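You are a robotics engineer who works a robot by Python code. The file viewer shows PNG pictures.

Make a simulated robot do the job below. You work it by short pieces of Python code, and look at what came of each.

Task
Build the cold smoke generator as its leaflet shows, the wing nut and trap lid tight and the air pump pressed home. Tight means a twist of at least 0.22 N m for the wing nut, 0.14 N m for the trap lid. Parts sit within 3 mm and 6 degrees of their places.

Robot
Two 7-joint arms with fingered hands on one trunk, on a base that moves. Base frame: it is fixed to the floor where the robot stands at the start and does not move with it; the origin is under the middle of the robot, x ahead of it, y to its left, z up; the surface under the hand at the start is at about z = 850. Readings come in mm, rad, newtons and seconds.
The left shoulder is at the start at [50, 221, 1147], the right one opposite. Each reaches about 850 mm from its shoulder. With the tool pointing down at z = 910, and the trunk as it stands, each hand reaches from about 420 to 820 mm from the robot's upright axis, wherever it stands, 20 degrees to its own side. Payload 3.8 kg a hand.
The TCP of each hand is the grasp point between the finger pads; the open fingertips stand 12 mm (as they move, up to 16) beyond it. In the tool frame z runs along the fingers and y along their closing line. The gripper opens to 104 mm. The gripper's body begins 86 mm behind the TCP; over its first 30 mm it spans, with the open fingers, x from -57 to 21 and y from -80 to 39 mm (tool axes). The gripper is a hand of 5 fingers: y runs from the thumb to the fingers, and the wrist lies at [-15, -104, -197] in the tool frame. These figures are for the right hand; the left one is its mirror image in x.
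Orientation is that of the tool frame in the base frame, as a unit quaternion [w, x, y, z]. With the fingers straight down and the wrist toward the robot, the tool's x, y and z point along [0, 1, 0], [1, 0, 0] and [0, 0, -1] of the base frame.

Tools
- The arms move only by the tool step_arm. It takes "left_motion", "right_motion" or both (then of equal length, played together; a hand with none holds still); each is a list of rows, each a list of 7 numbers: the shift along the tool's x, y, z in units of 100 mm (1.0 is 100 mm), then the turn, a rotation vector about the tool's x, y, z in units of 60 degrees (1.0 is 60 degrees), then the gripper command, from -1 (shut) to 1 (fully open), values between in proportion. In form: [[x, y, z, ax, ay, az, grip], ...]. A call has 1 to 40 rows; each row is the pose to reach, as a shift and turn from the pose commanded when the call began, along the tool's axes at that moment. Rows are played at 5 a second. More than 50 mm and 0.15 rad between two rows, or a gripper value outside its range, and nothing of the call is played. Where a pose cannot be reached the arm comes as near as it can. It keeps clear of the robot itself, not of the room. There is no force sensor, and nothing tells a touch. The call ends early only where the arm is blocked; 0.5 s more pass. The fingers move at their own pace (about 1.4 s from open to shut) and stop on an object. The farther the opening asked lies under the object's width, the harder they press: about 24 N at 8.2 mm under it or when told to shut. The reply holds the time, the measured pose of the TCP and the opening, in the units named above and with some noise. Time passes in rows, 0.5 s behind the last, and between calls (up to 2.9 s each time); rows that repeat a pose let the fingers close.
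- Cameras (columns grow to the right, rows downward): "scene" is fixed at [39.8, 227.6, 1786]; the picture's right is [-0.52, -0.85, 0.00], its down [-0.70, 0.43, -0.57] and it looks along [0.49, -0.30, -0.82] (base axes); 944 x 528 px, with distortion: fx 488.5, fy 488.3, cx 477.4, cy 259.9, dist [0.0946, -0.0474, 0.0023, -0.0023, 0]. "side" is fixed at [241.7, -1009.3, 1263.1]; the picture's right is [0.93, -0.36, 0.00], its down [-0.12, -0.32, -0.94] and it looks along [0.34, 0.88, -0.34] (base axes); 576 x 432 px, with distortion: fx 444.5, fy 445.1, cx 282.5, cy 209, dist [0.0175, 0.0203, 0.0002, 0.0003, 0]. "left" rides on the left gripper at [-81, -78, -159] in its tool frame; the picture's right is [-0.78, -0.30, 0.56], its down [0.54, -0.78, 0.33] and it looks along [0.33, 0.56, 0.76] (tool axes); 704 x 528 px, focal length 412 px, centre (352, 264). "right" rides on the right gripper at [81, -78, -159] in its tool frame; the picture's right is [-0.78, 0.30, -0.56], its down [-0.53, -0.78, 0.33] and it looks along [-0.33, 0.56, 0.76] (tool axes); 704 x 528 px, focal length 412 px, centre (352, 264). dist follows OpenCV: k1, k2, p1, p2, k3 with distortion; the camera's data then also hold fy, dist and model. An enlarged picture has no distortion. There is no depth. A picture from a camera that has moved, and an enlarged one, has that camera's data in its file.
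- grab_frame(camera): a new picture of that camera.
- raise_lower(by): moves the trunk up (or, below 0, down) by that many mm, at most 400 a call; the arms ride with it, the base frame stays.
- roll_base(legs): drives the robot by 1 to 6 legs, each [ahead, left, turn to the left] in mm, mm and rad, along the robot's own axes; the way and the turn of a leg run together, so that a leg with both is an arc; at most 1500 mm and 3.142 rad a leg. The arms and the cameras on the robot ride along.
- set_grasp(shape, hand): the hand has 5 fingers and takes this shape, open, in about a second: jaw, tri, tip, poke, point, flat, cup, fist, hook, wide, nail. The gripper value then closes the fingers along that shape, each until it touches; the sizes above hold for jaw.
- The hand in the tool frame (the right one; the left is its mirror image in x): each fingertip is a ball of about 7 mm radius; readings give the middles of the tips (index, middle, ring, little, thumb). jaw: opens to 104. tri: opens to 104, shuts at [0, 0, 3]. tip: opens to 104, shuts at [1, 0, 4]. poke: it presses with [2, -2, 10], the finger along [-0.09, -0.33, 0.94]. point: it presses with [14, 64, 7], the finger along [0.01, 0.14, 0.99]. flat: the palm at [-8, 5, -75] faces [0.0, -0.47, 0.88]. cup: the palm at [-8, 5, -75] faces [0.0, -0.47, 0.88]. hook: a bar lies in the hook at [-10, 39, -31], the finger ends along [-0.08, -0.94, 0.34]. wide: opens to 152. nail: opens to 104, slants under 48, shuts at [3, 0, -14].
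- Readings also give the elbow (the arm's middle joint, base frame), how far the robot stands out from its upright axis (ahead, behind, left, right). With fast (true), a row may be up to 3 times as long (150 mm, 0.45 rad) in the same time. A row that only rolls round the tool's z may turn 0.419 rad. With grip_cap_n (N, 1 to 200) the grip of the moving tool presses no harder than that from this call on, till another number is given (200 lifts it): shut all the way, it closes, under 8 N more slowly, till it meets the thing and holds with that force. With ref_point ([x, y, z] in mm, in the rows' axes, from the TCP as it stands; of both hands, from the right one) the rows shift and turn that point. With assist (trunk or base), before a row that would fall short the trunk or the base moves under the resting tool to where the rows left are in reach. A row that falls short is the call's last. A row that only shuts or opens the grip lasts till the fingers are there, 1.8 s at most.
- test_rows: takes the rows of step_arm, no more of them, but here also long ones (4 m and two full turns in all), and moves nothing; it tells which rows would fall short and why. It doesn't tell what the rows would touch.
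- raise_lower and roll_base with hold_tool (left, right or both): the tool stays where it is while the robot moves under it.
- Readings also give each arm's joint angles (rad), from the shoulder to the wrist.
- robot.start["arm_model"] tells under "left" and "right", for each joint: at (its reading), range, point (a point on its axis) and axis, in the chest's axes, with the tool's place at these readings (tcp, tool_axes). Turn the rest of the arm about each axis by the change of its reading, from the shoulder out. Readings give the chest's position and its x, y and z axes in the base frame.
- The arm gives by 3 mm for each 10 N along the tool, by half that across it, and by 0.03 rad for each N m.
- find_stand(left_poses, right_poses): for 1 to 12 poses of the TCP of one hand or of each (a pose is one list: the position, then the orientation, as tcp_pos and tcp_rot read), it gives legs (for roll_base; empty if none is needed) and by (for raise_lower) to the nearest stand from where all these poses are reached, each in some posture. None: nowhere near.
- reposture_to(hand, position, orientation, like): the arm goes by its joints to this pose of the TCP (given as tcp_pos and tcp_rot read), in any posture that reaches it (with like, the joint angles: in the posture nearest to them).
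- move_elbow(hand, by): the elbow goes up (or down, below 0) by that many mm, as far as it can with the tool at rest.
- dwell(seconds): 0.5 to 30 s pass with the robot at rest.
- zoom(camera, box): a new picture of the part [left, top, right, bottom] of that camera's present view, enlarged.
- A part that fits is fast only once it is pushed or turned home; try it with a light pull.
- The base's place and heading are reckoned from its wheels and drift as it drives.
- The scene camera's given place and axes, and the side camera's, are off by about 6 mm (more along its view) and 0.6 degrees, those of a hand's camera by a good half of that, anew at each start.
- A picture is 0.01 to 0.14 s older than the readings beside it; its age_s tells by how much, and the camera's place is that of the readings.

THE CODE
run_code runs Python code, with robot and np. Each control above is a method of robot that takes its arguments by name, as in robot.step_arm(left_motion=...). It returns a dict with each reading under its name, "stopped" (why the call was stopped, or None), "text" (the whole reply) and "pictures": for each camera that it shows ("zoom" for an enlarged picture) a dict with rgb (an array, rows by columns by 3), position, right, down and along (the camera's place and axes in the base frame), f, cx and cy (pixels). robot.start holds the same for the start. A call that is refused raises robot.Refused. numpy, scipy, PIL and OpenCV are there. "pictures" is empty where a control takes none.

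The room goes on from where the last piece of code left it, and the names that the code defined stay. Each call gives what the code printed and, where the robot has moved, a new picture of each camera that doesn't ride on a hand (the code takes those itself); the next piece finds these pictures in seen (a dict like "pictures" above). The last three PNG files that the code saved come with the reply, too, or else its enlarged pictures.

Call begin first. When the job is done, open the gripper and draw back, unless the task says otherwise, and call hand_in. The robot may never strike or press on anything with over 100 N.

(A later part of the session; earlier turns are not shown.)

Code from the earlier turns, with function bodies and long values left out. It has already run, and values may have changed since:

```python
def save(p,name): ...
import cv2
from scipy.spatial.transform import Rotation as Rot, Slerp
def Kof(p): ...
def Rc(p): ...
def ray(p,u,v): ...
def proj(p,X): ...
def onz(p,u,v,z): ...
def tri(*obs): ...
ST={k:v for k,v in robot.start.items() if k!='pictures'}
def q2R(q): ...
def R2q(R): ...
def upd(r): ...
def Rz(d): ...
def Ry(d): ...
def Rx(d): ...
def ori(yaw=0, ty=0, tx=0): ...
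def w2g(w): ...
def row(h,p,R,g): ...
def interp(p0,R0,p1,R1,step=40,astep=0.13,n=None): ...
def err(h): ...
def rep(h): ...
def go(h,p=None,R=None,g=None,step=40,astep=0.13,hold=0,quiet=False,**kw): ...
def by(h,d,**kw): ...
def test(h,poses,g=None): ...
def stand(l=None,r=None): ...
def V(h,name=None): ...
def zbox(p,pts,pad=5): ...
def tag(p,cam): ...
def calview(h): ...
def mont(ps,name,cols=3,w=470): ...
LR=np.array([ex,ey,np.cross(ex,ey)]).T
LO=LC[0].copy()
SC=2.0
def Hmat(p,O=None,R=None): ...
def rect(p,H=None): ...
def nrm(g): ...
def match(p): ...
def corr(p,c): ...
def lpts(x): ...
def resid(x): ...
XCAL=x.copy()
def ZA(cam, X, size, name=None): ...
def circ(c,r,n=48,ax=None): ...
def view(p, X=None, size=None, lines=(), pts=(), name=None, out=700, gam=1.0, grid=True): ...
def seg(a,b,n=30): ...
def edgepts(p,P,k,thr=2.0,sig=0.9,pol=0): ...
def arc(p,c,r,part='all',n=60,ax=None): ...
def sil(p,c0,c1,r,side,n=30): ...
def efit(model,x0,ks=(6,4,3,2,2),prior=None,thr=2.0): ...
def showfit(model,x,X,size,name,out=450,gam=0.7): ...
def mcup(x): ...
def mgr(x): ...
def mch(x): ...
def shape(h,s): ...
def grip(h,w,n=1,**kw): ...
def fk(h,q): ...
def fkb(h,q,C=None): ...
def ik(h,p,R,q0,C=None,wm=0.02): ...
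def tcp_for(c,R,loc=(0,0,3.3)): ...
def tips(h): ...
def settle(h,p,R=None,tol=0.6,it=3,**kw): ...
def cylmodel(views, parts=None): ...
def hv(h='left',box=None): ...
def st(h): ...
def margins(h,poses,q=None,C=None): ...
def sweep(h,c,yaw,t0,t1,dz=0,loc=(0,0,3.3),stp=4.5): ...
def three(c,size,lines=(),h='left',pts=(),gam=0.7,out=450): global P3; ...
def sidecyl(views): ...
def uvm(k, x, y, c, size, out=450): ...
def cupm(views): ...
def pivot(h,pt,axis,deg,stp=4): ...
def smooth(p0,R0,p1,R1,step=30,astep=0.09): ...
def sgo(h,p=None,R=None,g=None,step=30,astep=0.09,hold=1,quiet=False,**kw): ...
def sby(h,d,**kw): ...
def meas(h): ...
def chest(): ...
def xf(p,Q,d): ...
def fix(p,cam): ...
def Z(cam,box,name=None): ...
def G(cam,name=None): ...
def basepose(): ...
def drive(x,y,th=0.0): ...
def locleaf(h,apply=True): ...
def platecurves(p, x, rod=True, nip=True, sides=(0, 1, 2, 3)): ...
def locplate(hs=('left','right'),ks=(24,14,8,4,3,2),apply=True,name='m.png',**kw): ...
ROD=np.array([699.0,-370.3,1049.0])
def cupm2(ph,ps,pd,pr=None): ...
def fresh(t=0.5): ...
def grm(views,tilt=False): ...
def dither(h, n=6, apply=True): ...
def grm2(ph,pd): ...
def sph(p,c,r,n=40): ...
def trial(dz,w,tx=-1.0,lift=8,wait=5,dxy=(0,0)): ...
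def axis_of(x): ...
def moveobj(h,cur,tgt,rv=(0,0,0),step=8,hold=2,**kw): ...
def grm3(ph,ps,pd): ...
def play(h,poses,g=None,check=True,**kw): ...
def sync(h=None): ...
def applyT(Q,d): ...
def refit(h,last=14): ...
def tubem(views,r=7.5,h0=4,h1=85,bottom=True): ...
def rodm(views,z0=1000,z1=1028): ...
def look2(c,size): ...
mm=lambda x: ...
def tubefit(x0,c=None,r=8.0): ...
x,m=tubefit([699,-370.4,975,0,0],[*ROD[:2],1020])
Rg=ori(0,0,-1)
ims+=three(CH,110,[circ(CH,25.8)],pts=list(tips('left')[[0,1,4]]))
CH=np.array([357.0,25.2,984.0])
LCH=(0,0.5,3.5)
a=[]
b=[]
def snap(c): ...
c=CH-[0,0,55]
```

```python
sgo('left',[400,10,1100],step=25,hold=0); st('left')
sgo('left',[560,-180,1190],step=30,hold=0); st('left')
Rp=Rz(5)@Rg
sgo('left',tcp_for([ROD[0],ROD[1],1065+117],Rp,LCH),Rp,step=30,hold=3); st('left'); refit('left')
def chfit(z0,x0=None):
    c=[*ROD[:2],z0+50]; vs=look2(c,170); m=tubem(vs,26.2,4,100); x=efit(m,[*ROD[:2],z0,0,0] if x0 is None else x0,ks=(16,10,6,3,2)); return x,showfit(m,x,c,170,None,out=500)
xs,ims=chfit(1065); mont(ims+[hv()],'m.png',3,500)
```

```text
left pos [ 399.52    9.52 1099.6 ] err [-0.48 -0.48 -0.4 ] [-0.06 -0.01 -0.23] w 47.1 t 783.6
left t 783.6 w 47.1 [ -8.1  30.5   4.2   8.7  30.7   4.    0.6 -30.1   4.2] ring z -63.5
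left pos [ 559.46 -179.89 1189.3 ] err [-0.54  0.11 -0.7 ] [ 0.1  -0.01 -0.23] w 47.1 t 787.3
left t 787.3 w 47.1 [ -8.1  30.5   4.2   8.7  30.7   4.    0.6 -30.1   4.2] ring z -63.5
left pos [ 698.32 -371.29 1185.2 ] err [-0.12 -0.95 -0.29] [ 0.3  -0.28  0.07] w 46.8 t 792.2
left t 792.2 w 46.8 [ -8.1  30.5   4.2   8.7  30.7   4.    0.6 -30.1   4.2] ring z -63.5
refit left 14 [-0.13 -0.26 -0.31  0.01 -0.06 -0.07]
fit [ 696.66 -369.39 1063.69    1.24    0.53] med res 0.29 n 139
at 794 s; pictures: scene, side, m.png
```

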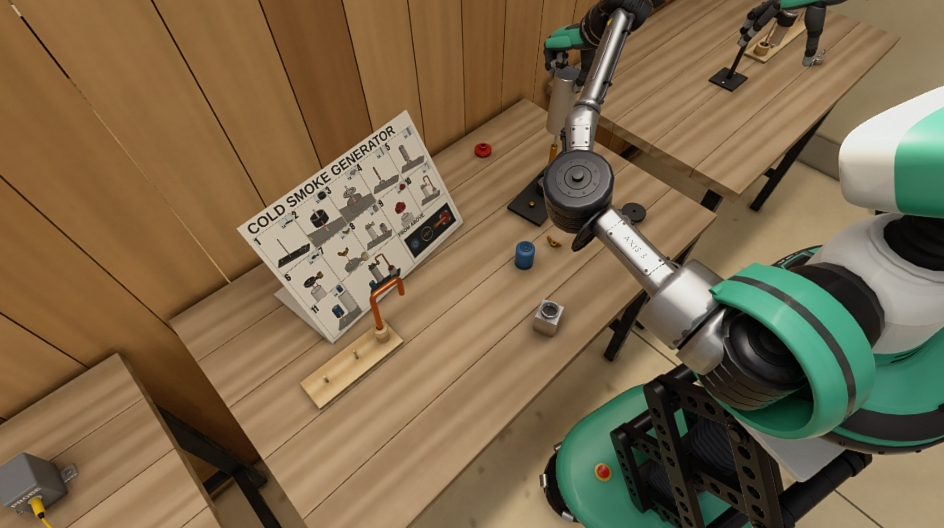

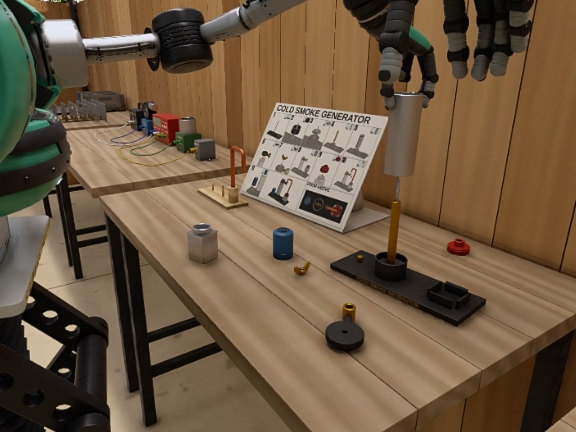

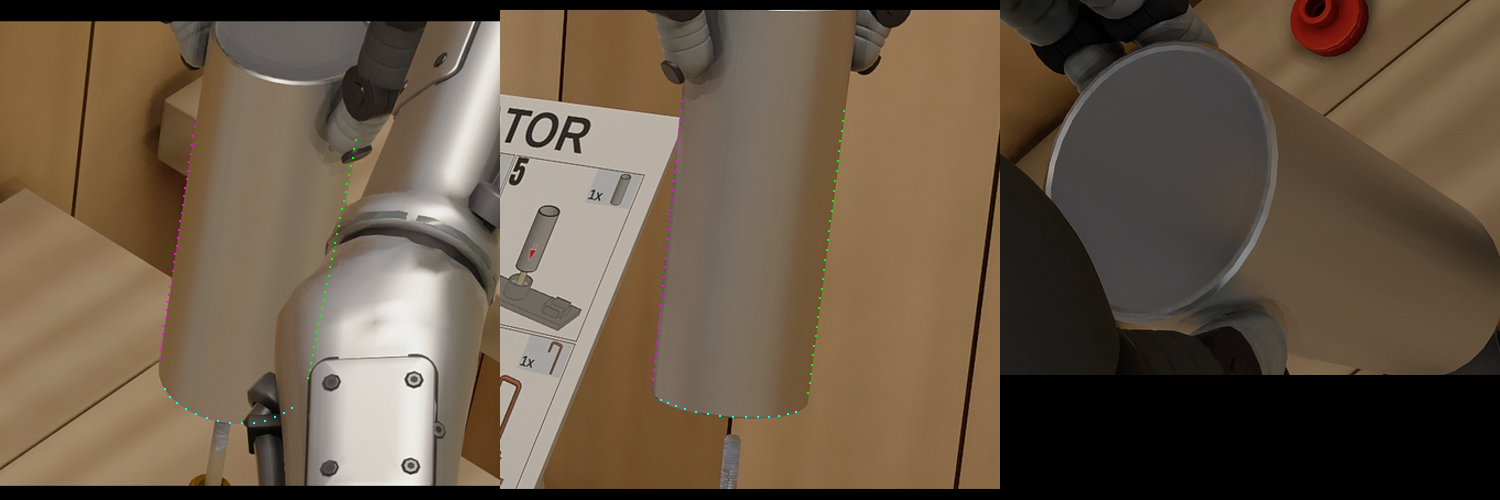

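```python
CUPC=np.array([698.7,-370.7])
moveobj('left',xs[:3],[*CUPC,1055],[-xs[3]*0.7,-xs[4]*0.7,0],hold=0)
sby('left',[0,0,-152],step=18,hold=3); st('left')
xs,ims=chfit(903); xs2,_=chfit(903,xs)
c=np.array([*CUPC,900]); ims+=[view(q,c,90,[circ([*CUPC,897],29.7),circ(xs2[:3],26.2)],out=500,gam=.7) for q in (ZA('scene',c,90),ZA('side',c,90),ZA('left',c,90),ZA('right',c,90))]
mont(ims,'m.png',3,500)
```

```text
left pos [ 700.72 -370.88 1025.1 ] err [ 1.16 -0.81  0.59] [0.18 0.11 0.13] w 47.2 t 801.5
left t 801.5 w 47.2 [ -8.1  30.5   4.2   8.7  30.7   4.    0.6 -30.1   4.2] ring z -64.1
fit [ 699.86 -371.06  902.06   -0.11   -0.56] med res 0.45 n 132
fit [ 699.88 -371.28  902.07   -0.28   -0.57] med res 0.45 n 130
at 807 s; pictures: scene, side, m.png
```

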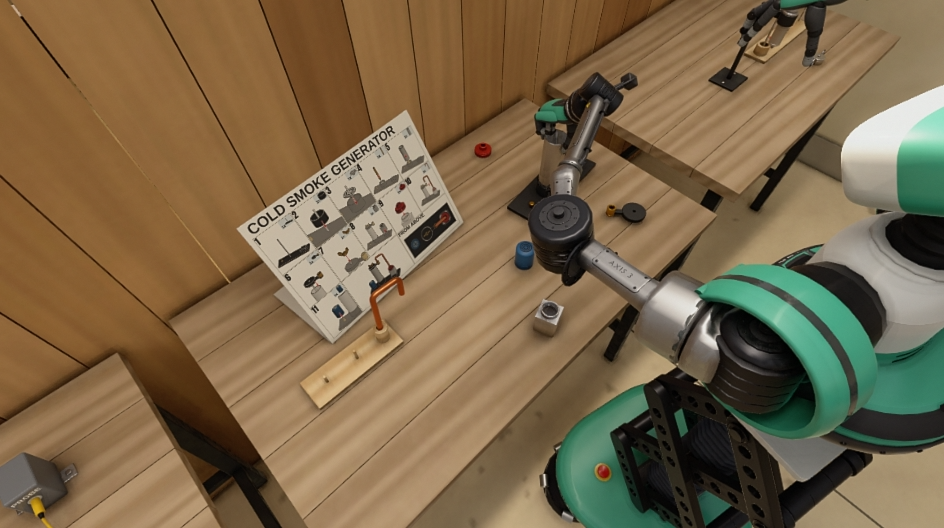

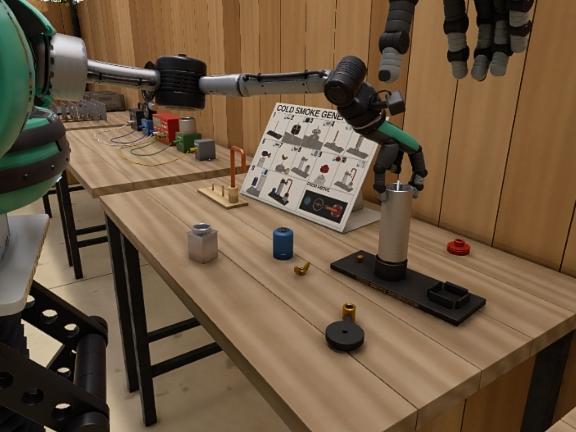

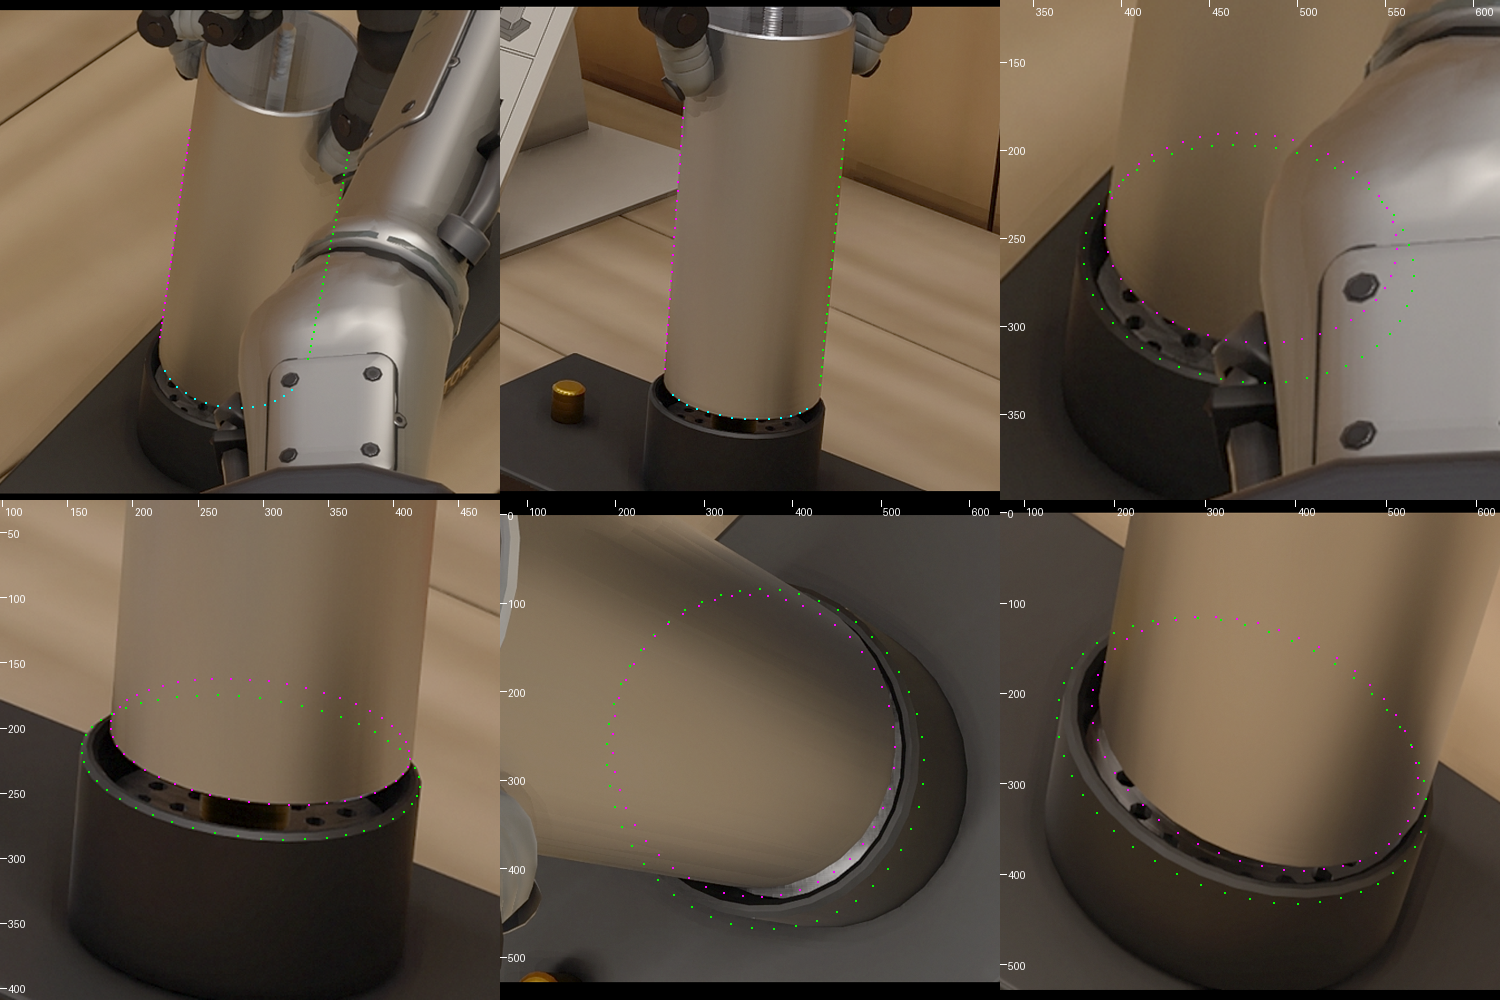

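```python
by('left',[-1.3,0.5,-1.5],hold=2,quiet=True)
by('left',[0,0,-9],step=1.5,hold=1)
ims=[view(ZA('side',c,90),c,90,out=500,gam=.7)]
by('left',[0,0,-6.5],step=1.5,hold=1); st('left')
ct=np.array([*CUPC,1019.5])
ims+=[view(ZA('side',c,90),c,90,out=500,gam=.7),view(ZA('side',ct,90),ct,90,[circ(ct,26.2)],out=500,gam=.7)]
mont(ims,'m.png',3,500)
```

```text
left pos [ 697.71 -369.5  1018.3 ] err [-0.54  0.08  4.29] [ 0.11 -0.14  0.13] w 47.4 t 811.5
left pos [ 698.11 -368.6  1012.1 ] err [-0.15  0.98  4.59] [-0.05 -0.31  0.22] w 47.3 t 813.6
left t 813.6 w 47.3 [ -9.6  31.1   4.4   9.1  31.8   4.3   0.  -30.    3.1] ring z -64.1
at 815 s; pictures: scene, side, m.png
```

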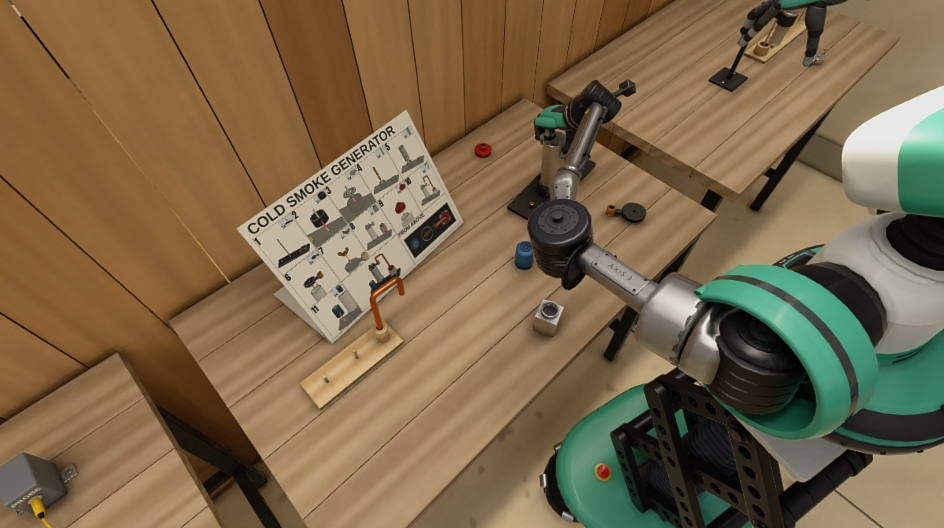

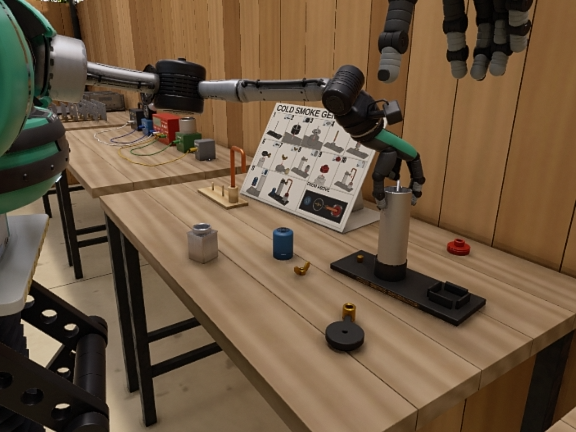

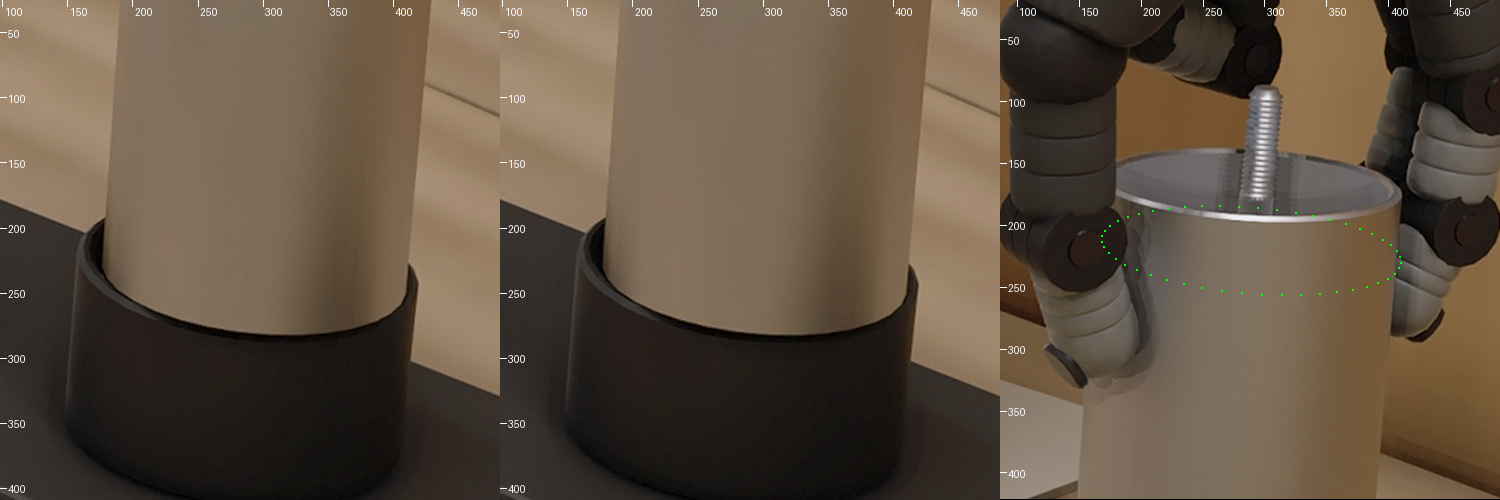

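```python
by('left',[0,0,9],step=2,hold=2); st('left')
xs,ims=chfit(900)
def cupfit():
    c=np.array([*CUPC,885.]); vs=look2(c,110)
    def m(x):
        c0=np.array([x[0],x[1],868]);c1=np.array([x[0],x[1],893]); ps,pd=vs
        return [(pd,sil(pd,c0,c1,x[2],s,20)) for s in(1,-1)]+[(ps,sil(ps,c0,c1,x[2],-1,20))]
    x=efit(m,[*CUPC,29.8],ks=(4,3,2)); return x,showfit(m,x,c,100,None,out=500,gam=0.5)
xc,i2=cupfit()
c=np.array([*CUPC,900]); i3=[view(q,c,80,out=500,gam=.6) for q in (ZA('left',c,90),ZA('right',c,90))]
mont(ims+i2+i3,'m.png',3,500)
```

```text
left pos [ 697.71 -369.6  1016.3 ] err [-0.54 -0.02 -0.21] [0.18 0.11 0.13] w 47.4 t 818.7
left t 818.7 w 47.4 [ -9.6  31.1   4.4   9.1  31.8   4.3  -0.3 -32.5   3.4] ring z -62.6
fit [ 694.34 -372.    901.38   -1.03    1.6 ] med res 0.3 n 122
fit [ 698.72 -370.2    29.64] med res 0.21 n 57
at 823 s; pictures: scene, side, m.png
```

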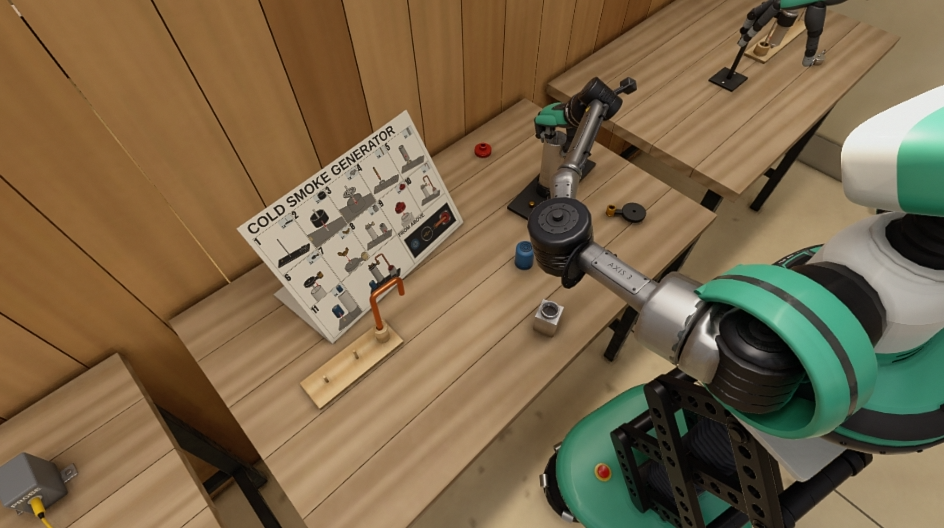

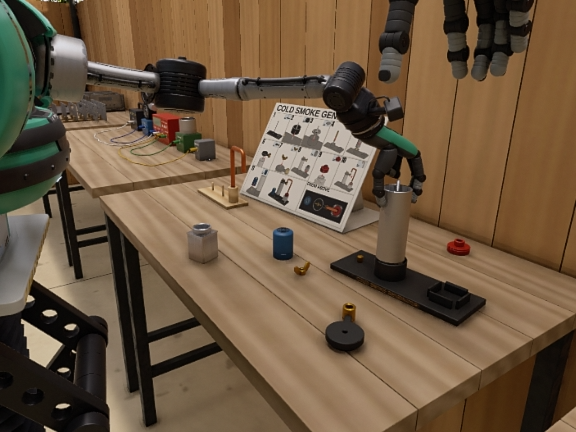

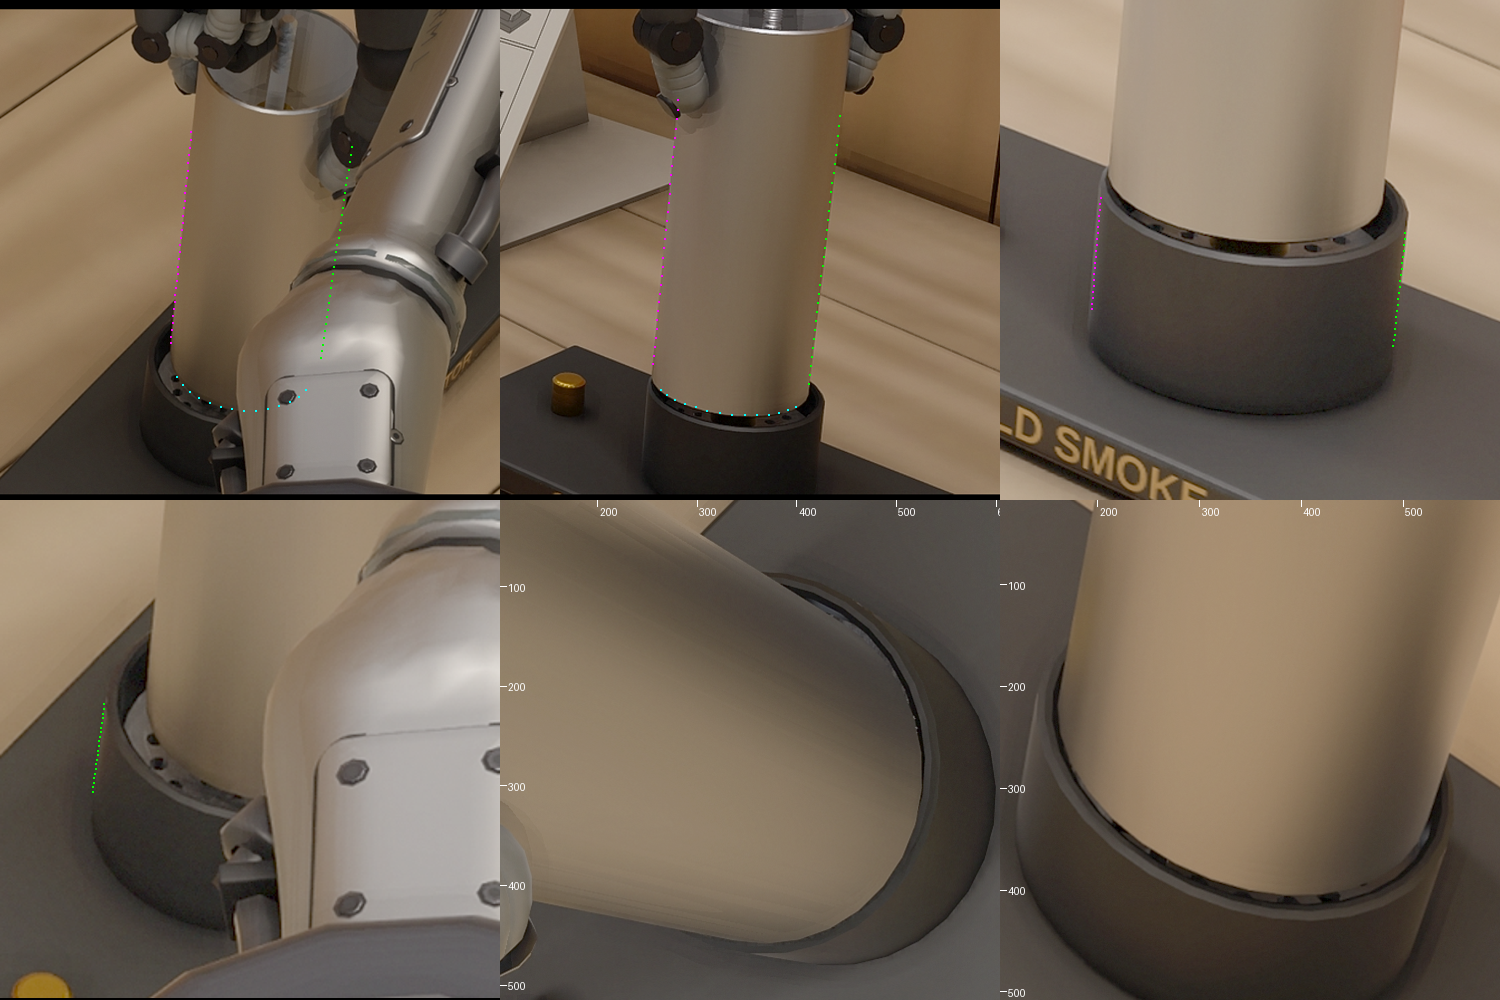

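```python
CUPC=np.array([698.7,-370.3])
moveobj('left',xs[:3],[*CUPC,900],[-xs[3],-xs[4],0],step=3,hold=3)
xs,ims=chfit(900); xs2,_=chfit(900,xs)
c=np.array([*CUPC,900]); i3=[view(q,c,80,out=500,gam=.6) for q in (ZA('side',c,90),ZA('scene',c,90),ZA('left',c,90),ZA('right',c,90))]
mont(ims+i3,'m.png',3,500)
```

```text
fit [ 699.99 -371.47  900.02   -0.95   -0.44] med res 0.41 n 128
fit [ 700.08 -371.5   899.98   -0.95   -0.46] med res 0.39 n 129
at 831 s; pictures: scene, side, m.png
```

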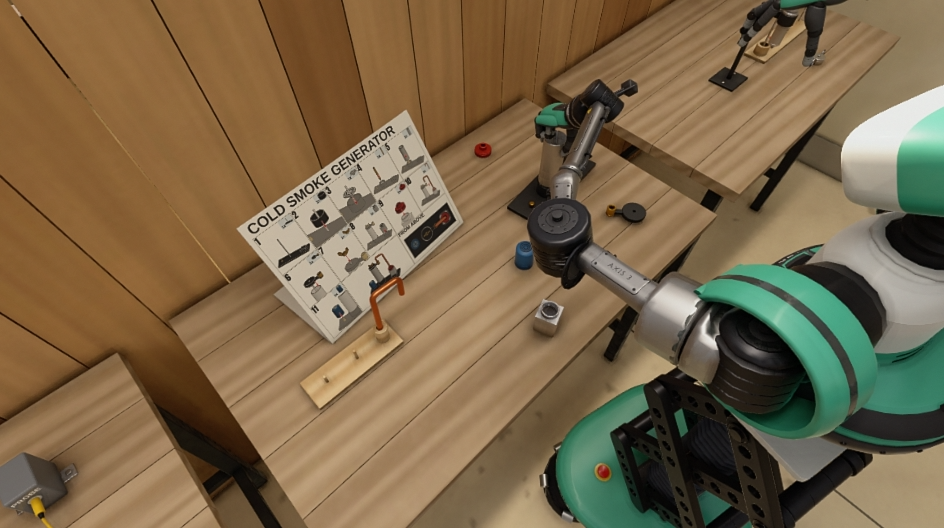

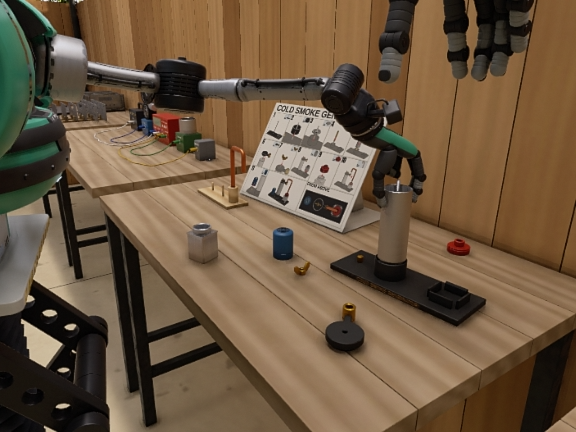

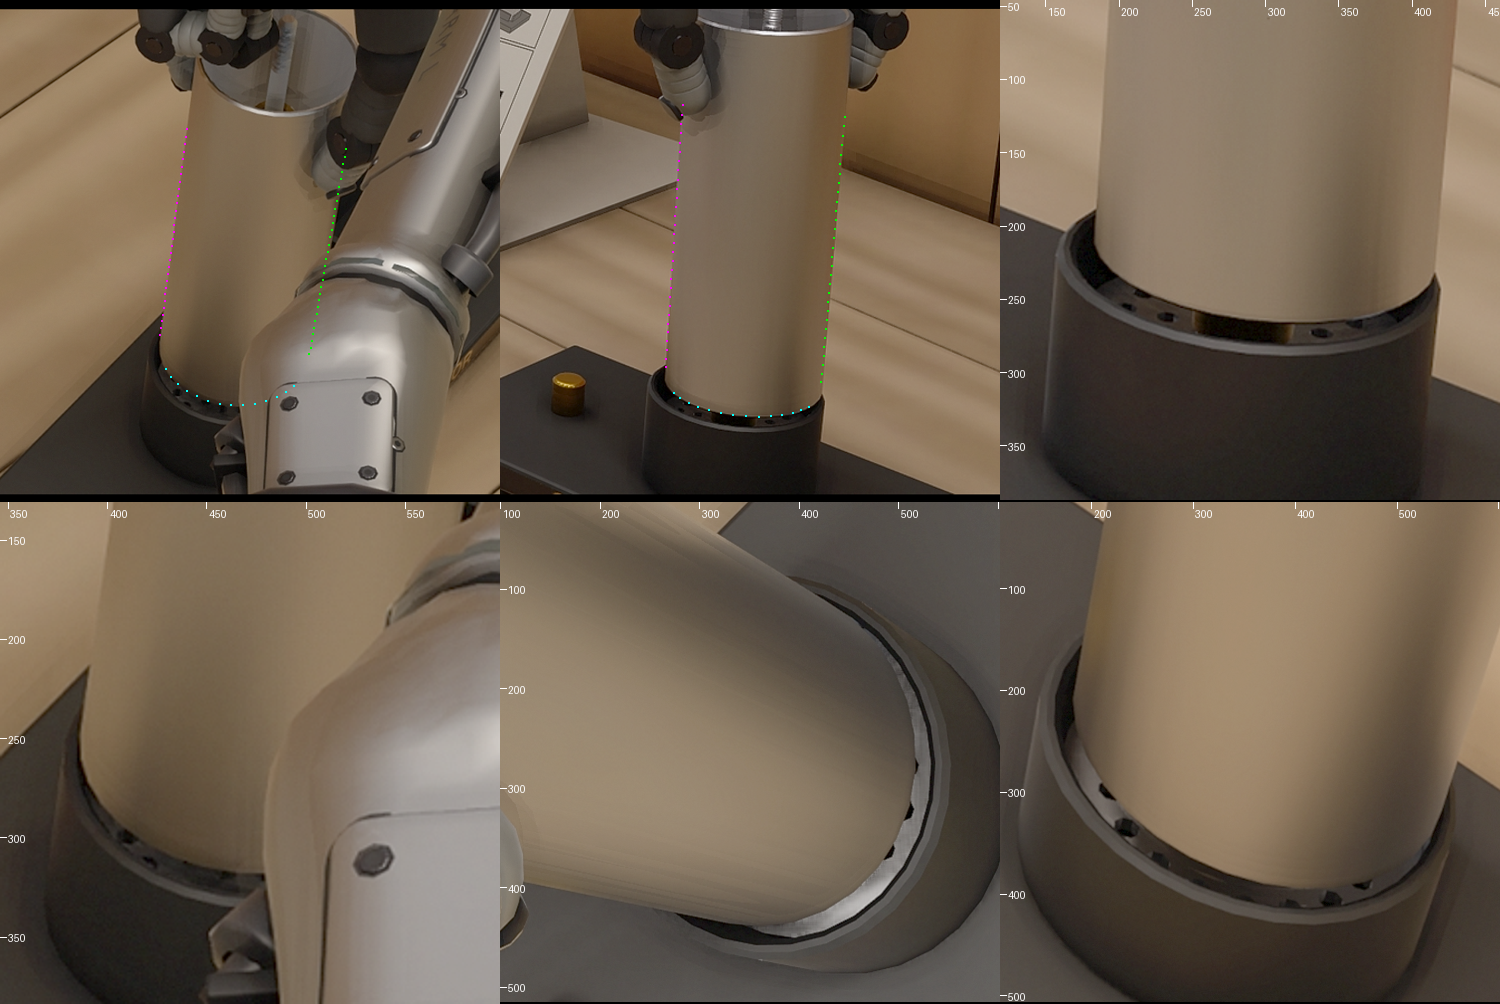

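```python
def chfit(z0,x0=None):
    c=[*ROD[:2],z0+25]; vs=look2(c,110); m0=tubem(vs,26.4,3,65)
    m=lambda x:[q for i,q in enumerate(m0(x)) if i!=0]
    x=efit(m,[*ROD[:2],z0,0,0] if x0 is None else x0,ks=(12,8,5,3,2)); return x,showfit(m,x,c,110,None,out=500)
xs,ims=chfit(900,xs)
for i in range(5):
    e=np.r_[CUPC-xs[:2],0]
    if np.linalg.norm(e)<0.5: break
    by('left',e*0.9,hold=3,quiet=True); xs,ims=chfit(900,xs+np.r_[e*0.9,0,0])
mont(ims+[view(ZA('left',c,90),c,80,out=500,gam=.6)],'m.png',3,500)
```

```text
fit [ 701.47 -368.    899.01    0.76   -1.12] med res 0.26 n 112
fit [ 696.78 -369.35  899.6     1.14   -0.69] med res 0.24 n 112
fit [ 698.36 -370.55  899.32    0.95   -0.62] med res 0.25 n 112
at 840 s; pictures: scene, side, m.png
```

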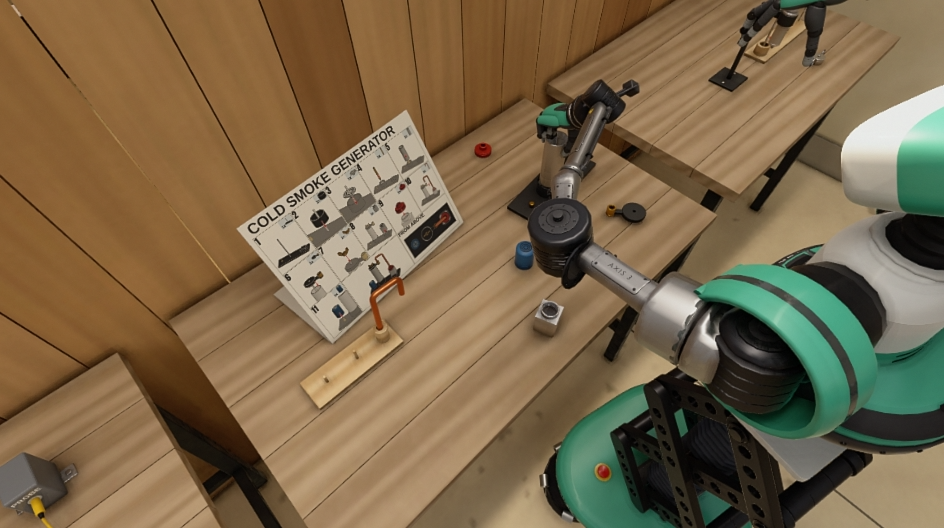

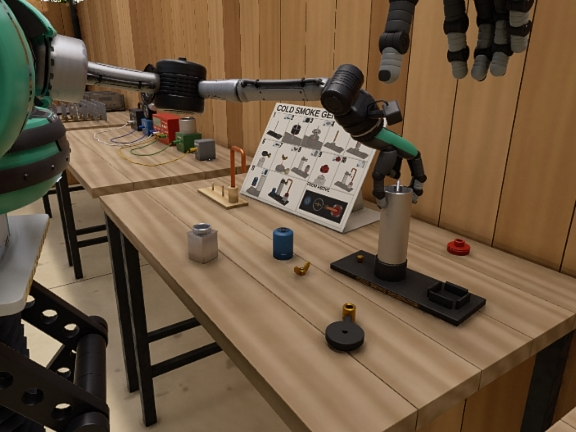

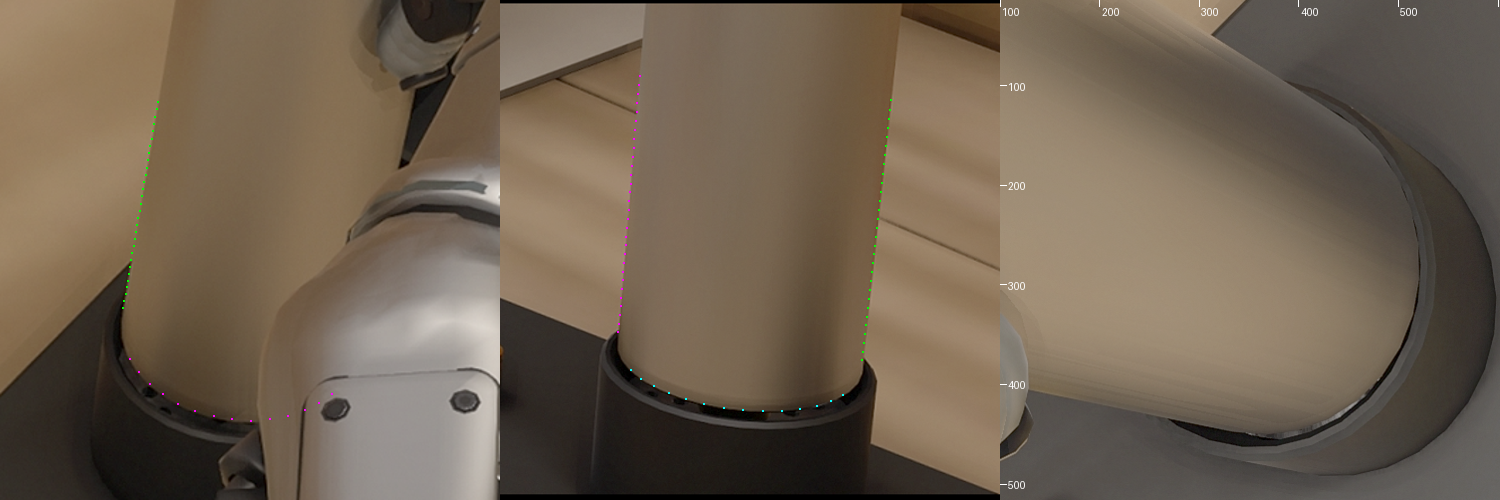

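```python
by('left',[0.2,0.2,-7],step=1.2,hold=1); 
ct=np.array([*CUPC,1026.3])
ims=[view(ZA('side',c,90),c,90,out=500,gam=.7),view(ZA('side',ct,90),ct,90,[circ(ct,26.2)],out=500,gam=.7)]
mont(ims,'m.png',2,500)
```

```text
left pos [ 698.42 -371.39 1013.1 ] err [-0.41  1.27  4.9 ] [-0.13 -0.04  0.07] w 47.8 t 844.4
at 845 s; pictures: scene, side, m.png
```

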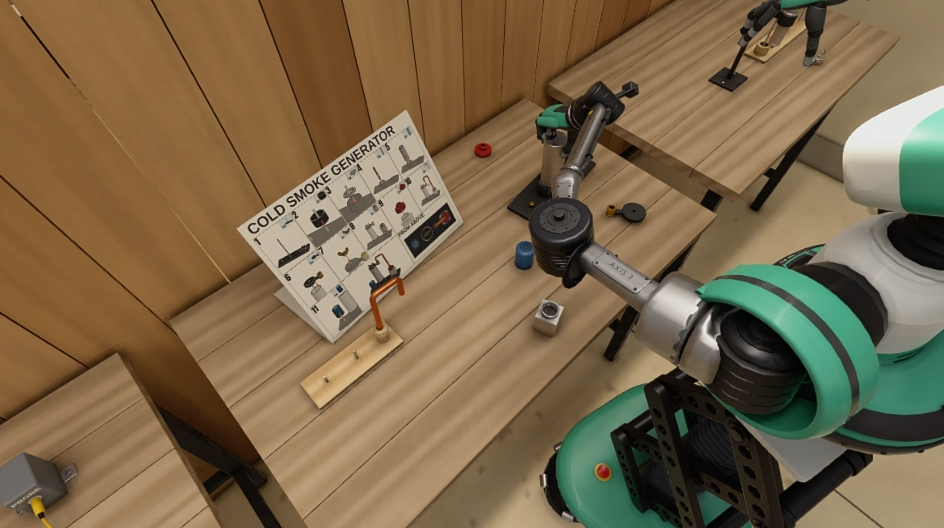

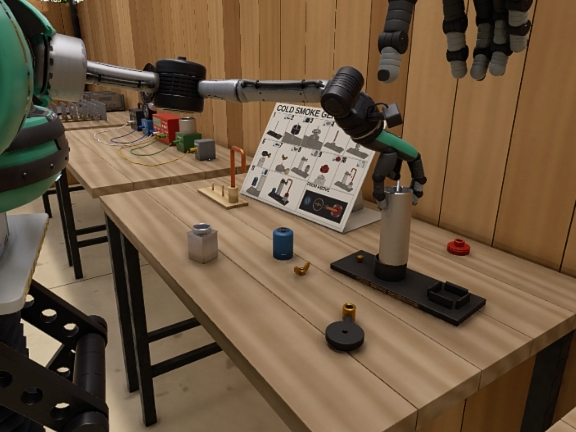

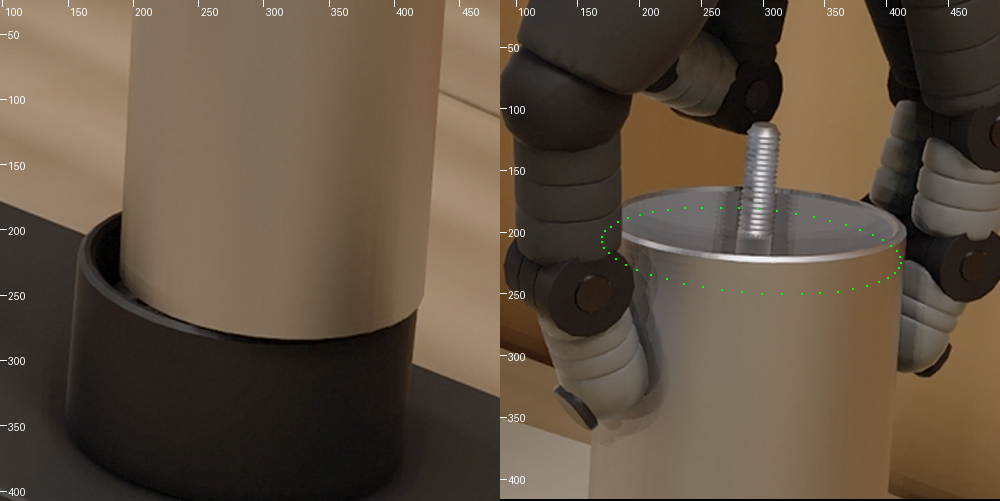

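```python
by('left',[0,0,8],step=2,hold=2)
def leafpt(u,v): # rectified px -> 3D
    R=LR@Rot.from_rotvec(np.radians(XCAL[27:30])).as_matrix(); return LO+XCAL[24:27]+R@np.array([u/SC,v/SC,0])
def rectcol(p,box,s):
    u0,v0,u1,v1=box; O=leafpt(u0,v0); R=LR@Rot.from_rotvec(np.radians(XCAL[27:30])).as_matrix()
    H=Kof(p)@Rc(p).T@np.c_[R[:,0]/SC/s,R[:,1]/SC/s,O-np.array(p['position'])]
    return cv2.warpPerspective(p['rgb'],H,(int((u1-u0)*s),int((v1-v0)*s)),flags=cv2.INTER_CUBIC|cv2.WARP_INVERSE_MAP)
ims=[]
for box in [(20,230,190,400),(180,230,350,400),(340,230,510,400),(240,405,420,585)]:
    p=ZA('side',leafpt((box[0]+box[2])/2,(box[1]+box[3])/2),110); ims.append((255*(rectcol(p,box,3)/255.)**0.6).astype(np.uint8))
cc=np.array([515,-475,860.]); ims+=[view(ZA('side',cc,110),cc,110,out=500,gam=.6),view(ZA('right',cc,110),cc,110,out=500,gam=.6)]
mont(ims,'m.png',3,500)
```

```text
left pos [ 698.52 -372.29 1016.5 ] err [-0.31  0.37  0.3 ] [-0.06  0.21  0.07] w 47.7 t 849.3
at 852 s; pictures: scene, side, m.png
```

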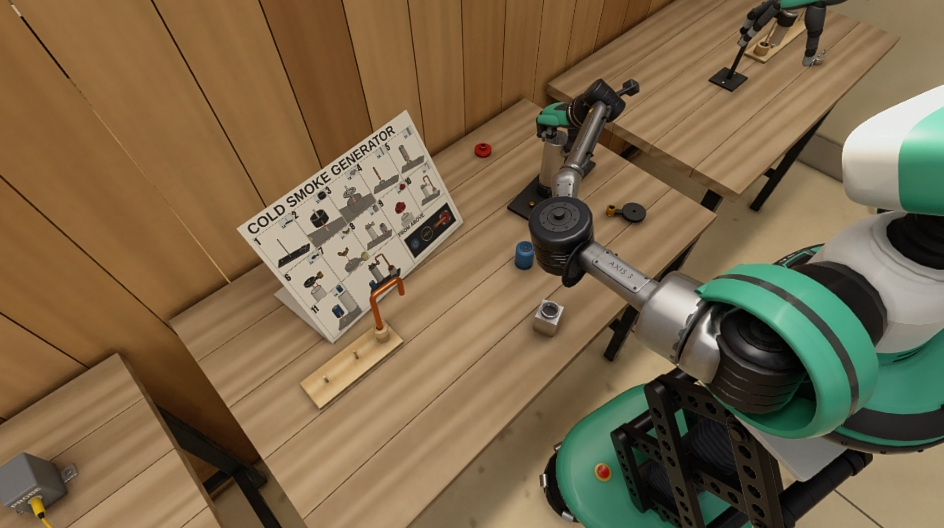

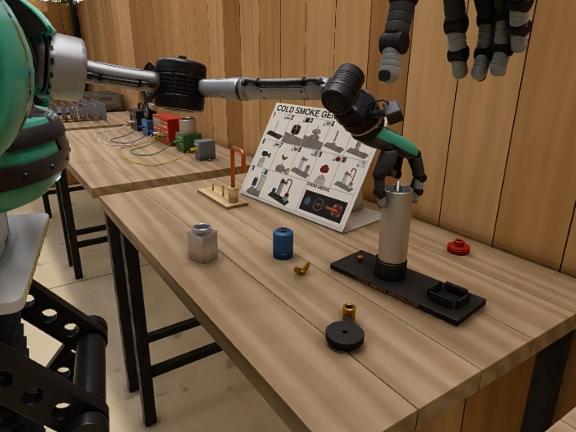

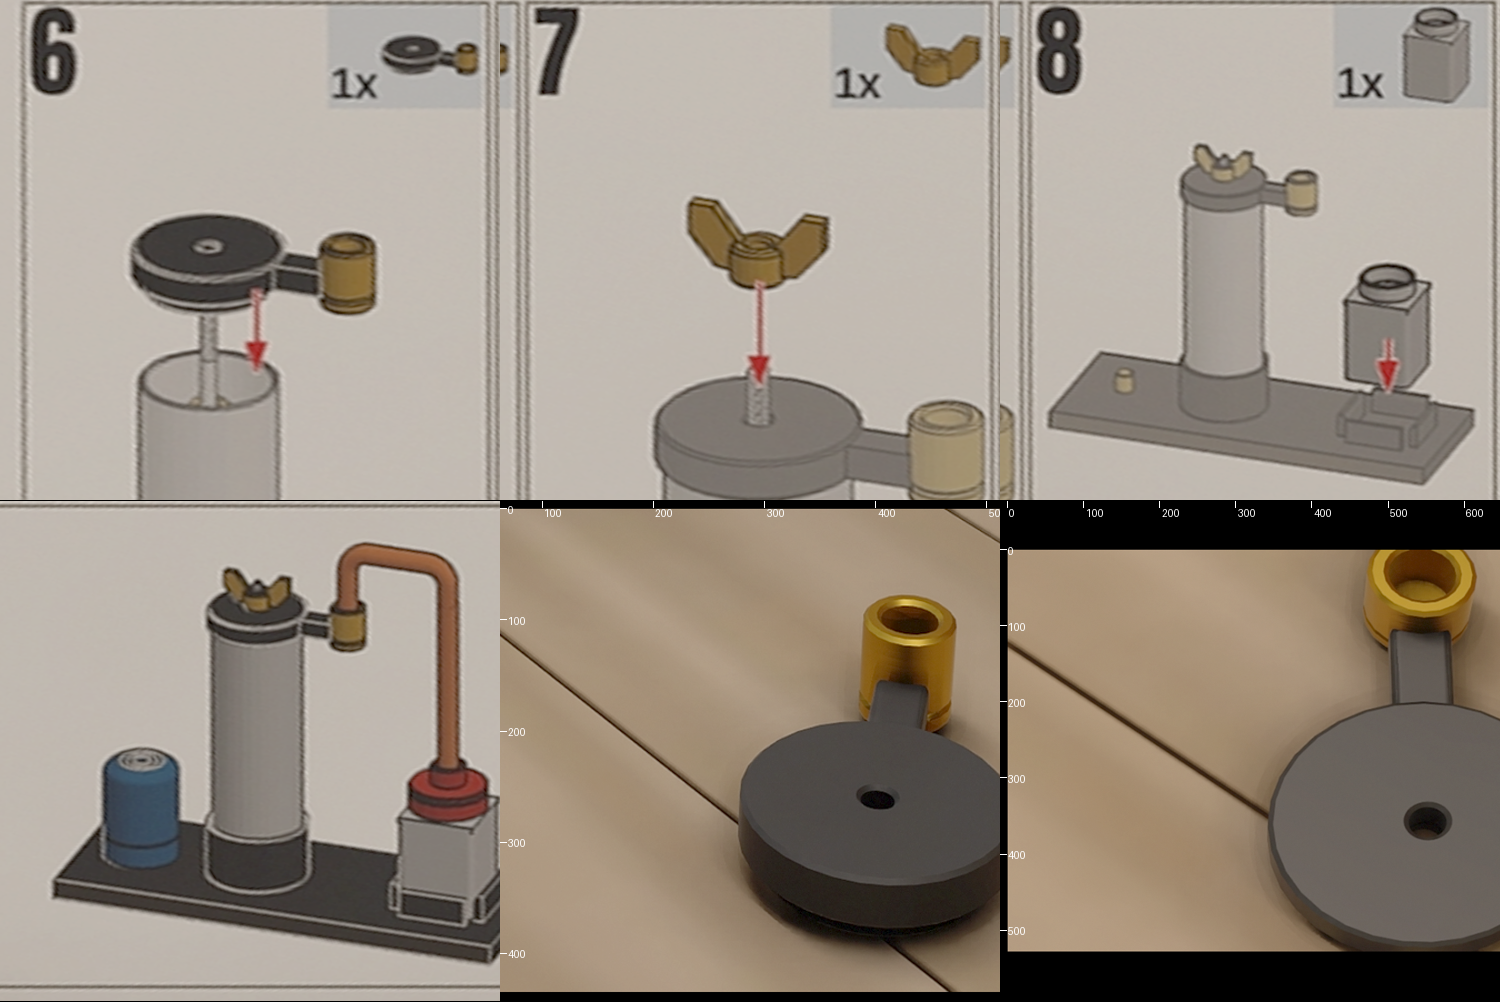

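```python
xs,ims=chfit(900,[700,-370,900,0,0])
moveobj('left',xs[:3],[CUPC[0]-2.5,CUPC[1],901],[-xs[3],4.5-xs[4],0],step=3,hold=3)
xs,ims=chfit(900,[CUPC[0]-2.5,CUPC[1],901,0,4.5])
for i in range(4):
    e=np.r_[CUPC+[-2.3,0]-xs[:2],0]
    if abs(e[1])<0.35 and abs(e[0])<0.8: break
    by('left',e*0.85,hold=3,quiet=True); xs,ims=chfit(900,xs+np.r_[e*0.85,0,0])
mont(ims+[view(ZA('left',c,90),c,80,out=500,gam=.6)],'m.png',3,500)
```

```text
fit [ 699.5  -371.22  899.32    0.34   -0.45] med res 0.43 n 89
fit [ 699.39 -367.29  898.49    4.1     4.97] med res 0.27 n 65
fit [ 701.63 -373.2   898.23    0.1     0.3 ] med res 0.24 n 117
fit [ 695.35 -371.42  897.74   -0.01    1.12] med res 0.25 n 109
fit [ 695.97 -369.85  897.76    0.59    1.22] med res 0.24 n 114
fit [ 696.97 -370.88  896.52   -0.07    0.61] med res 0.22 n 114
at 871 s; pictures: scene, side, m.png
```

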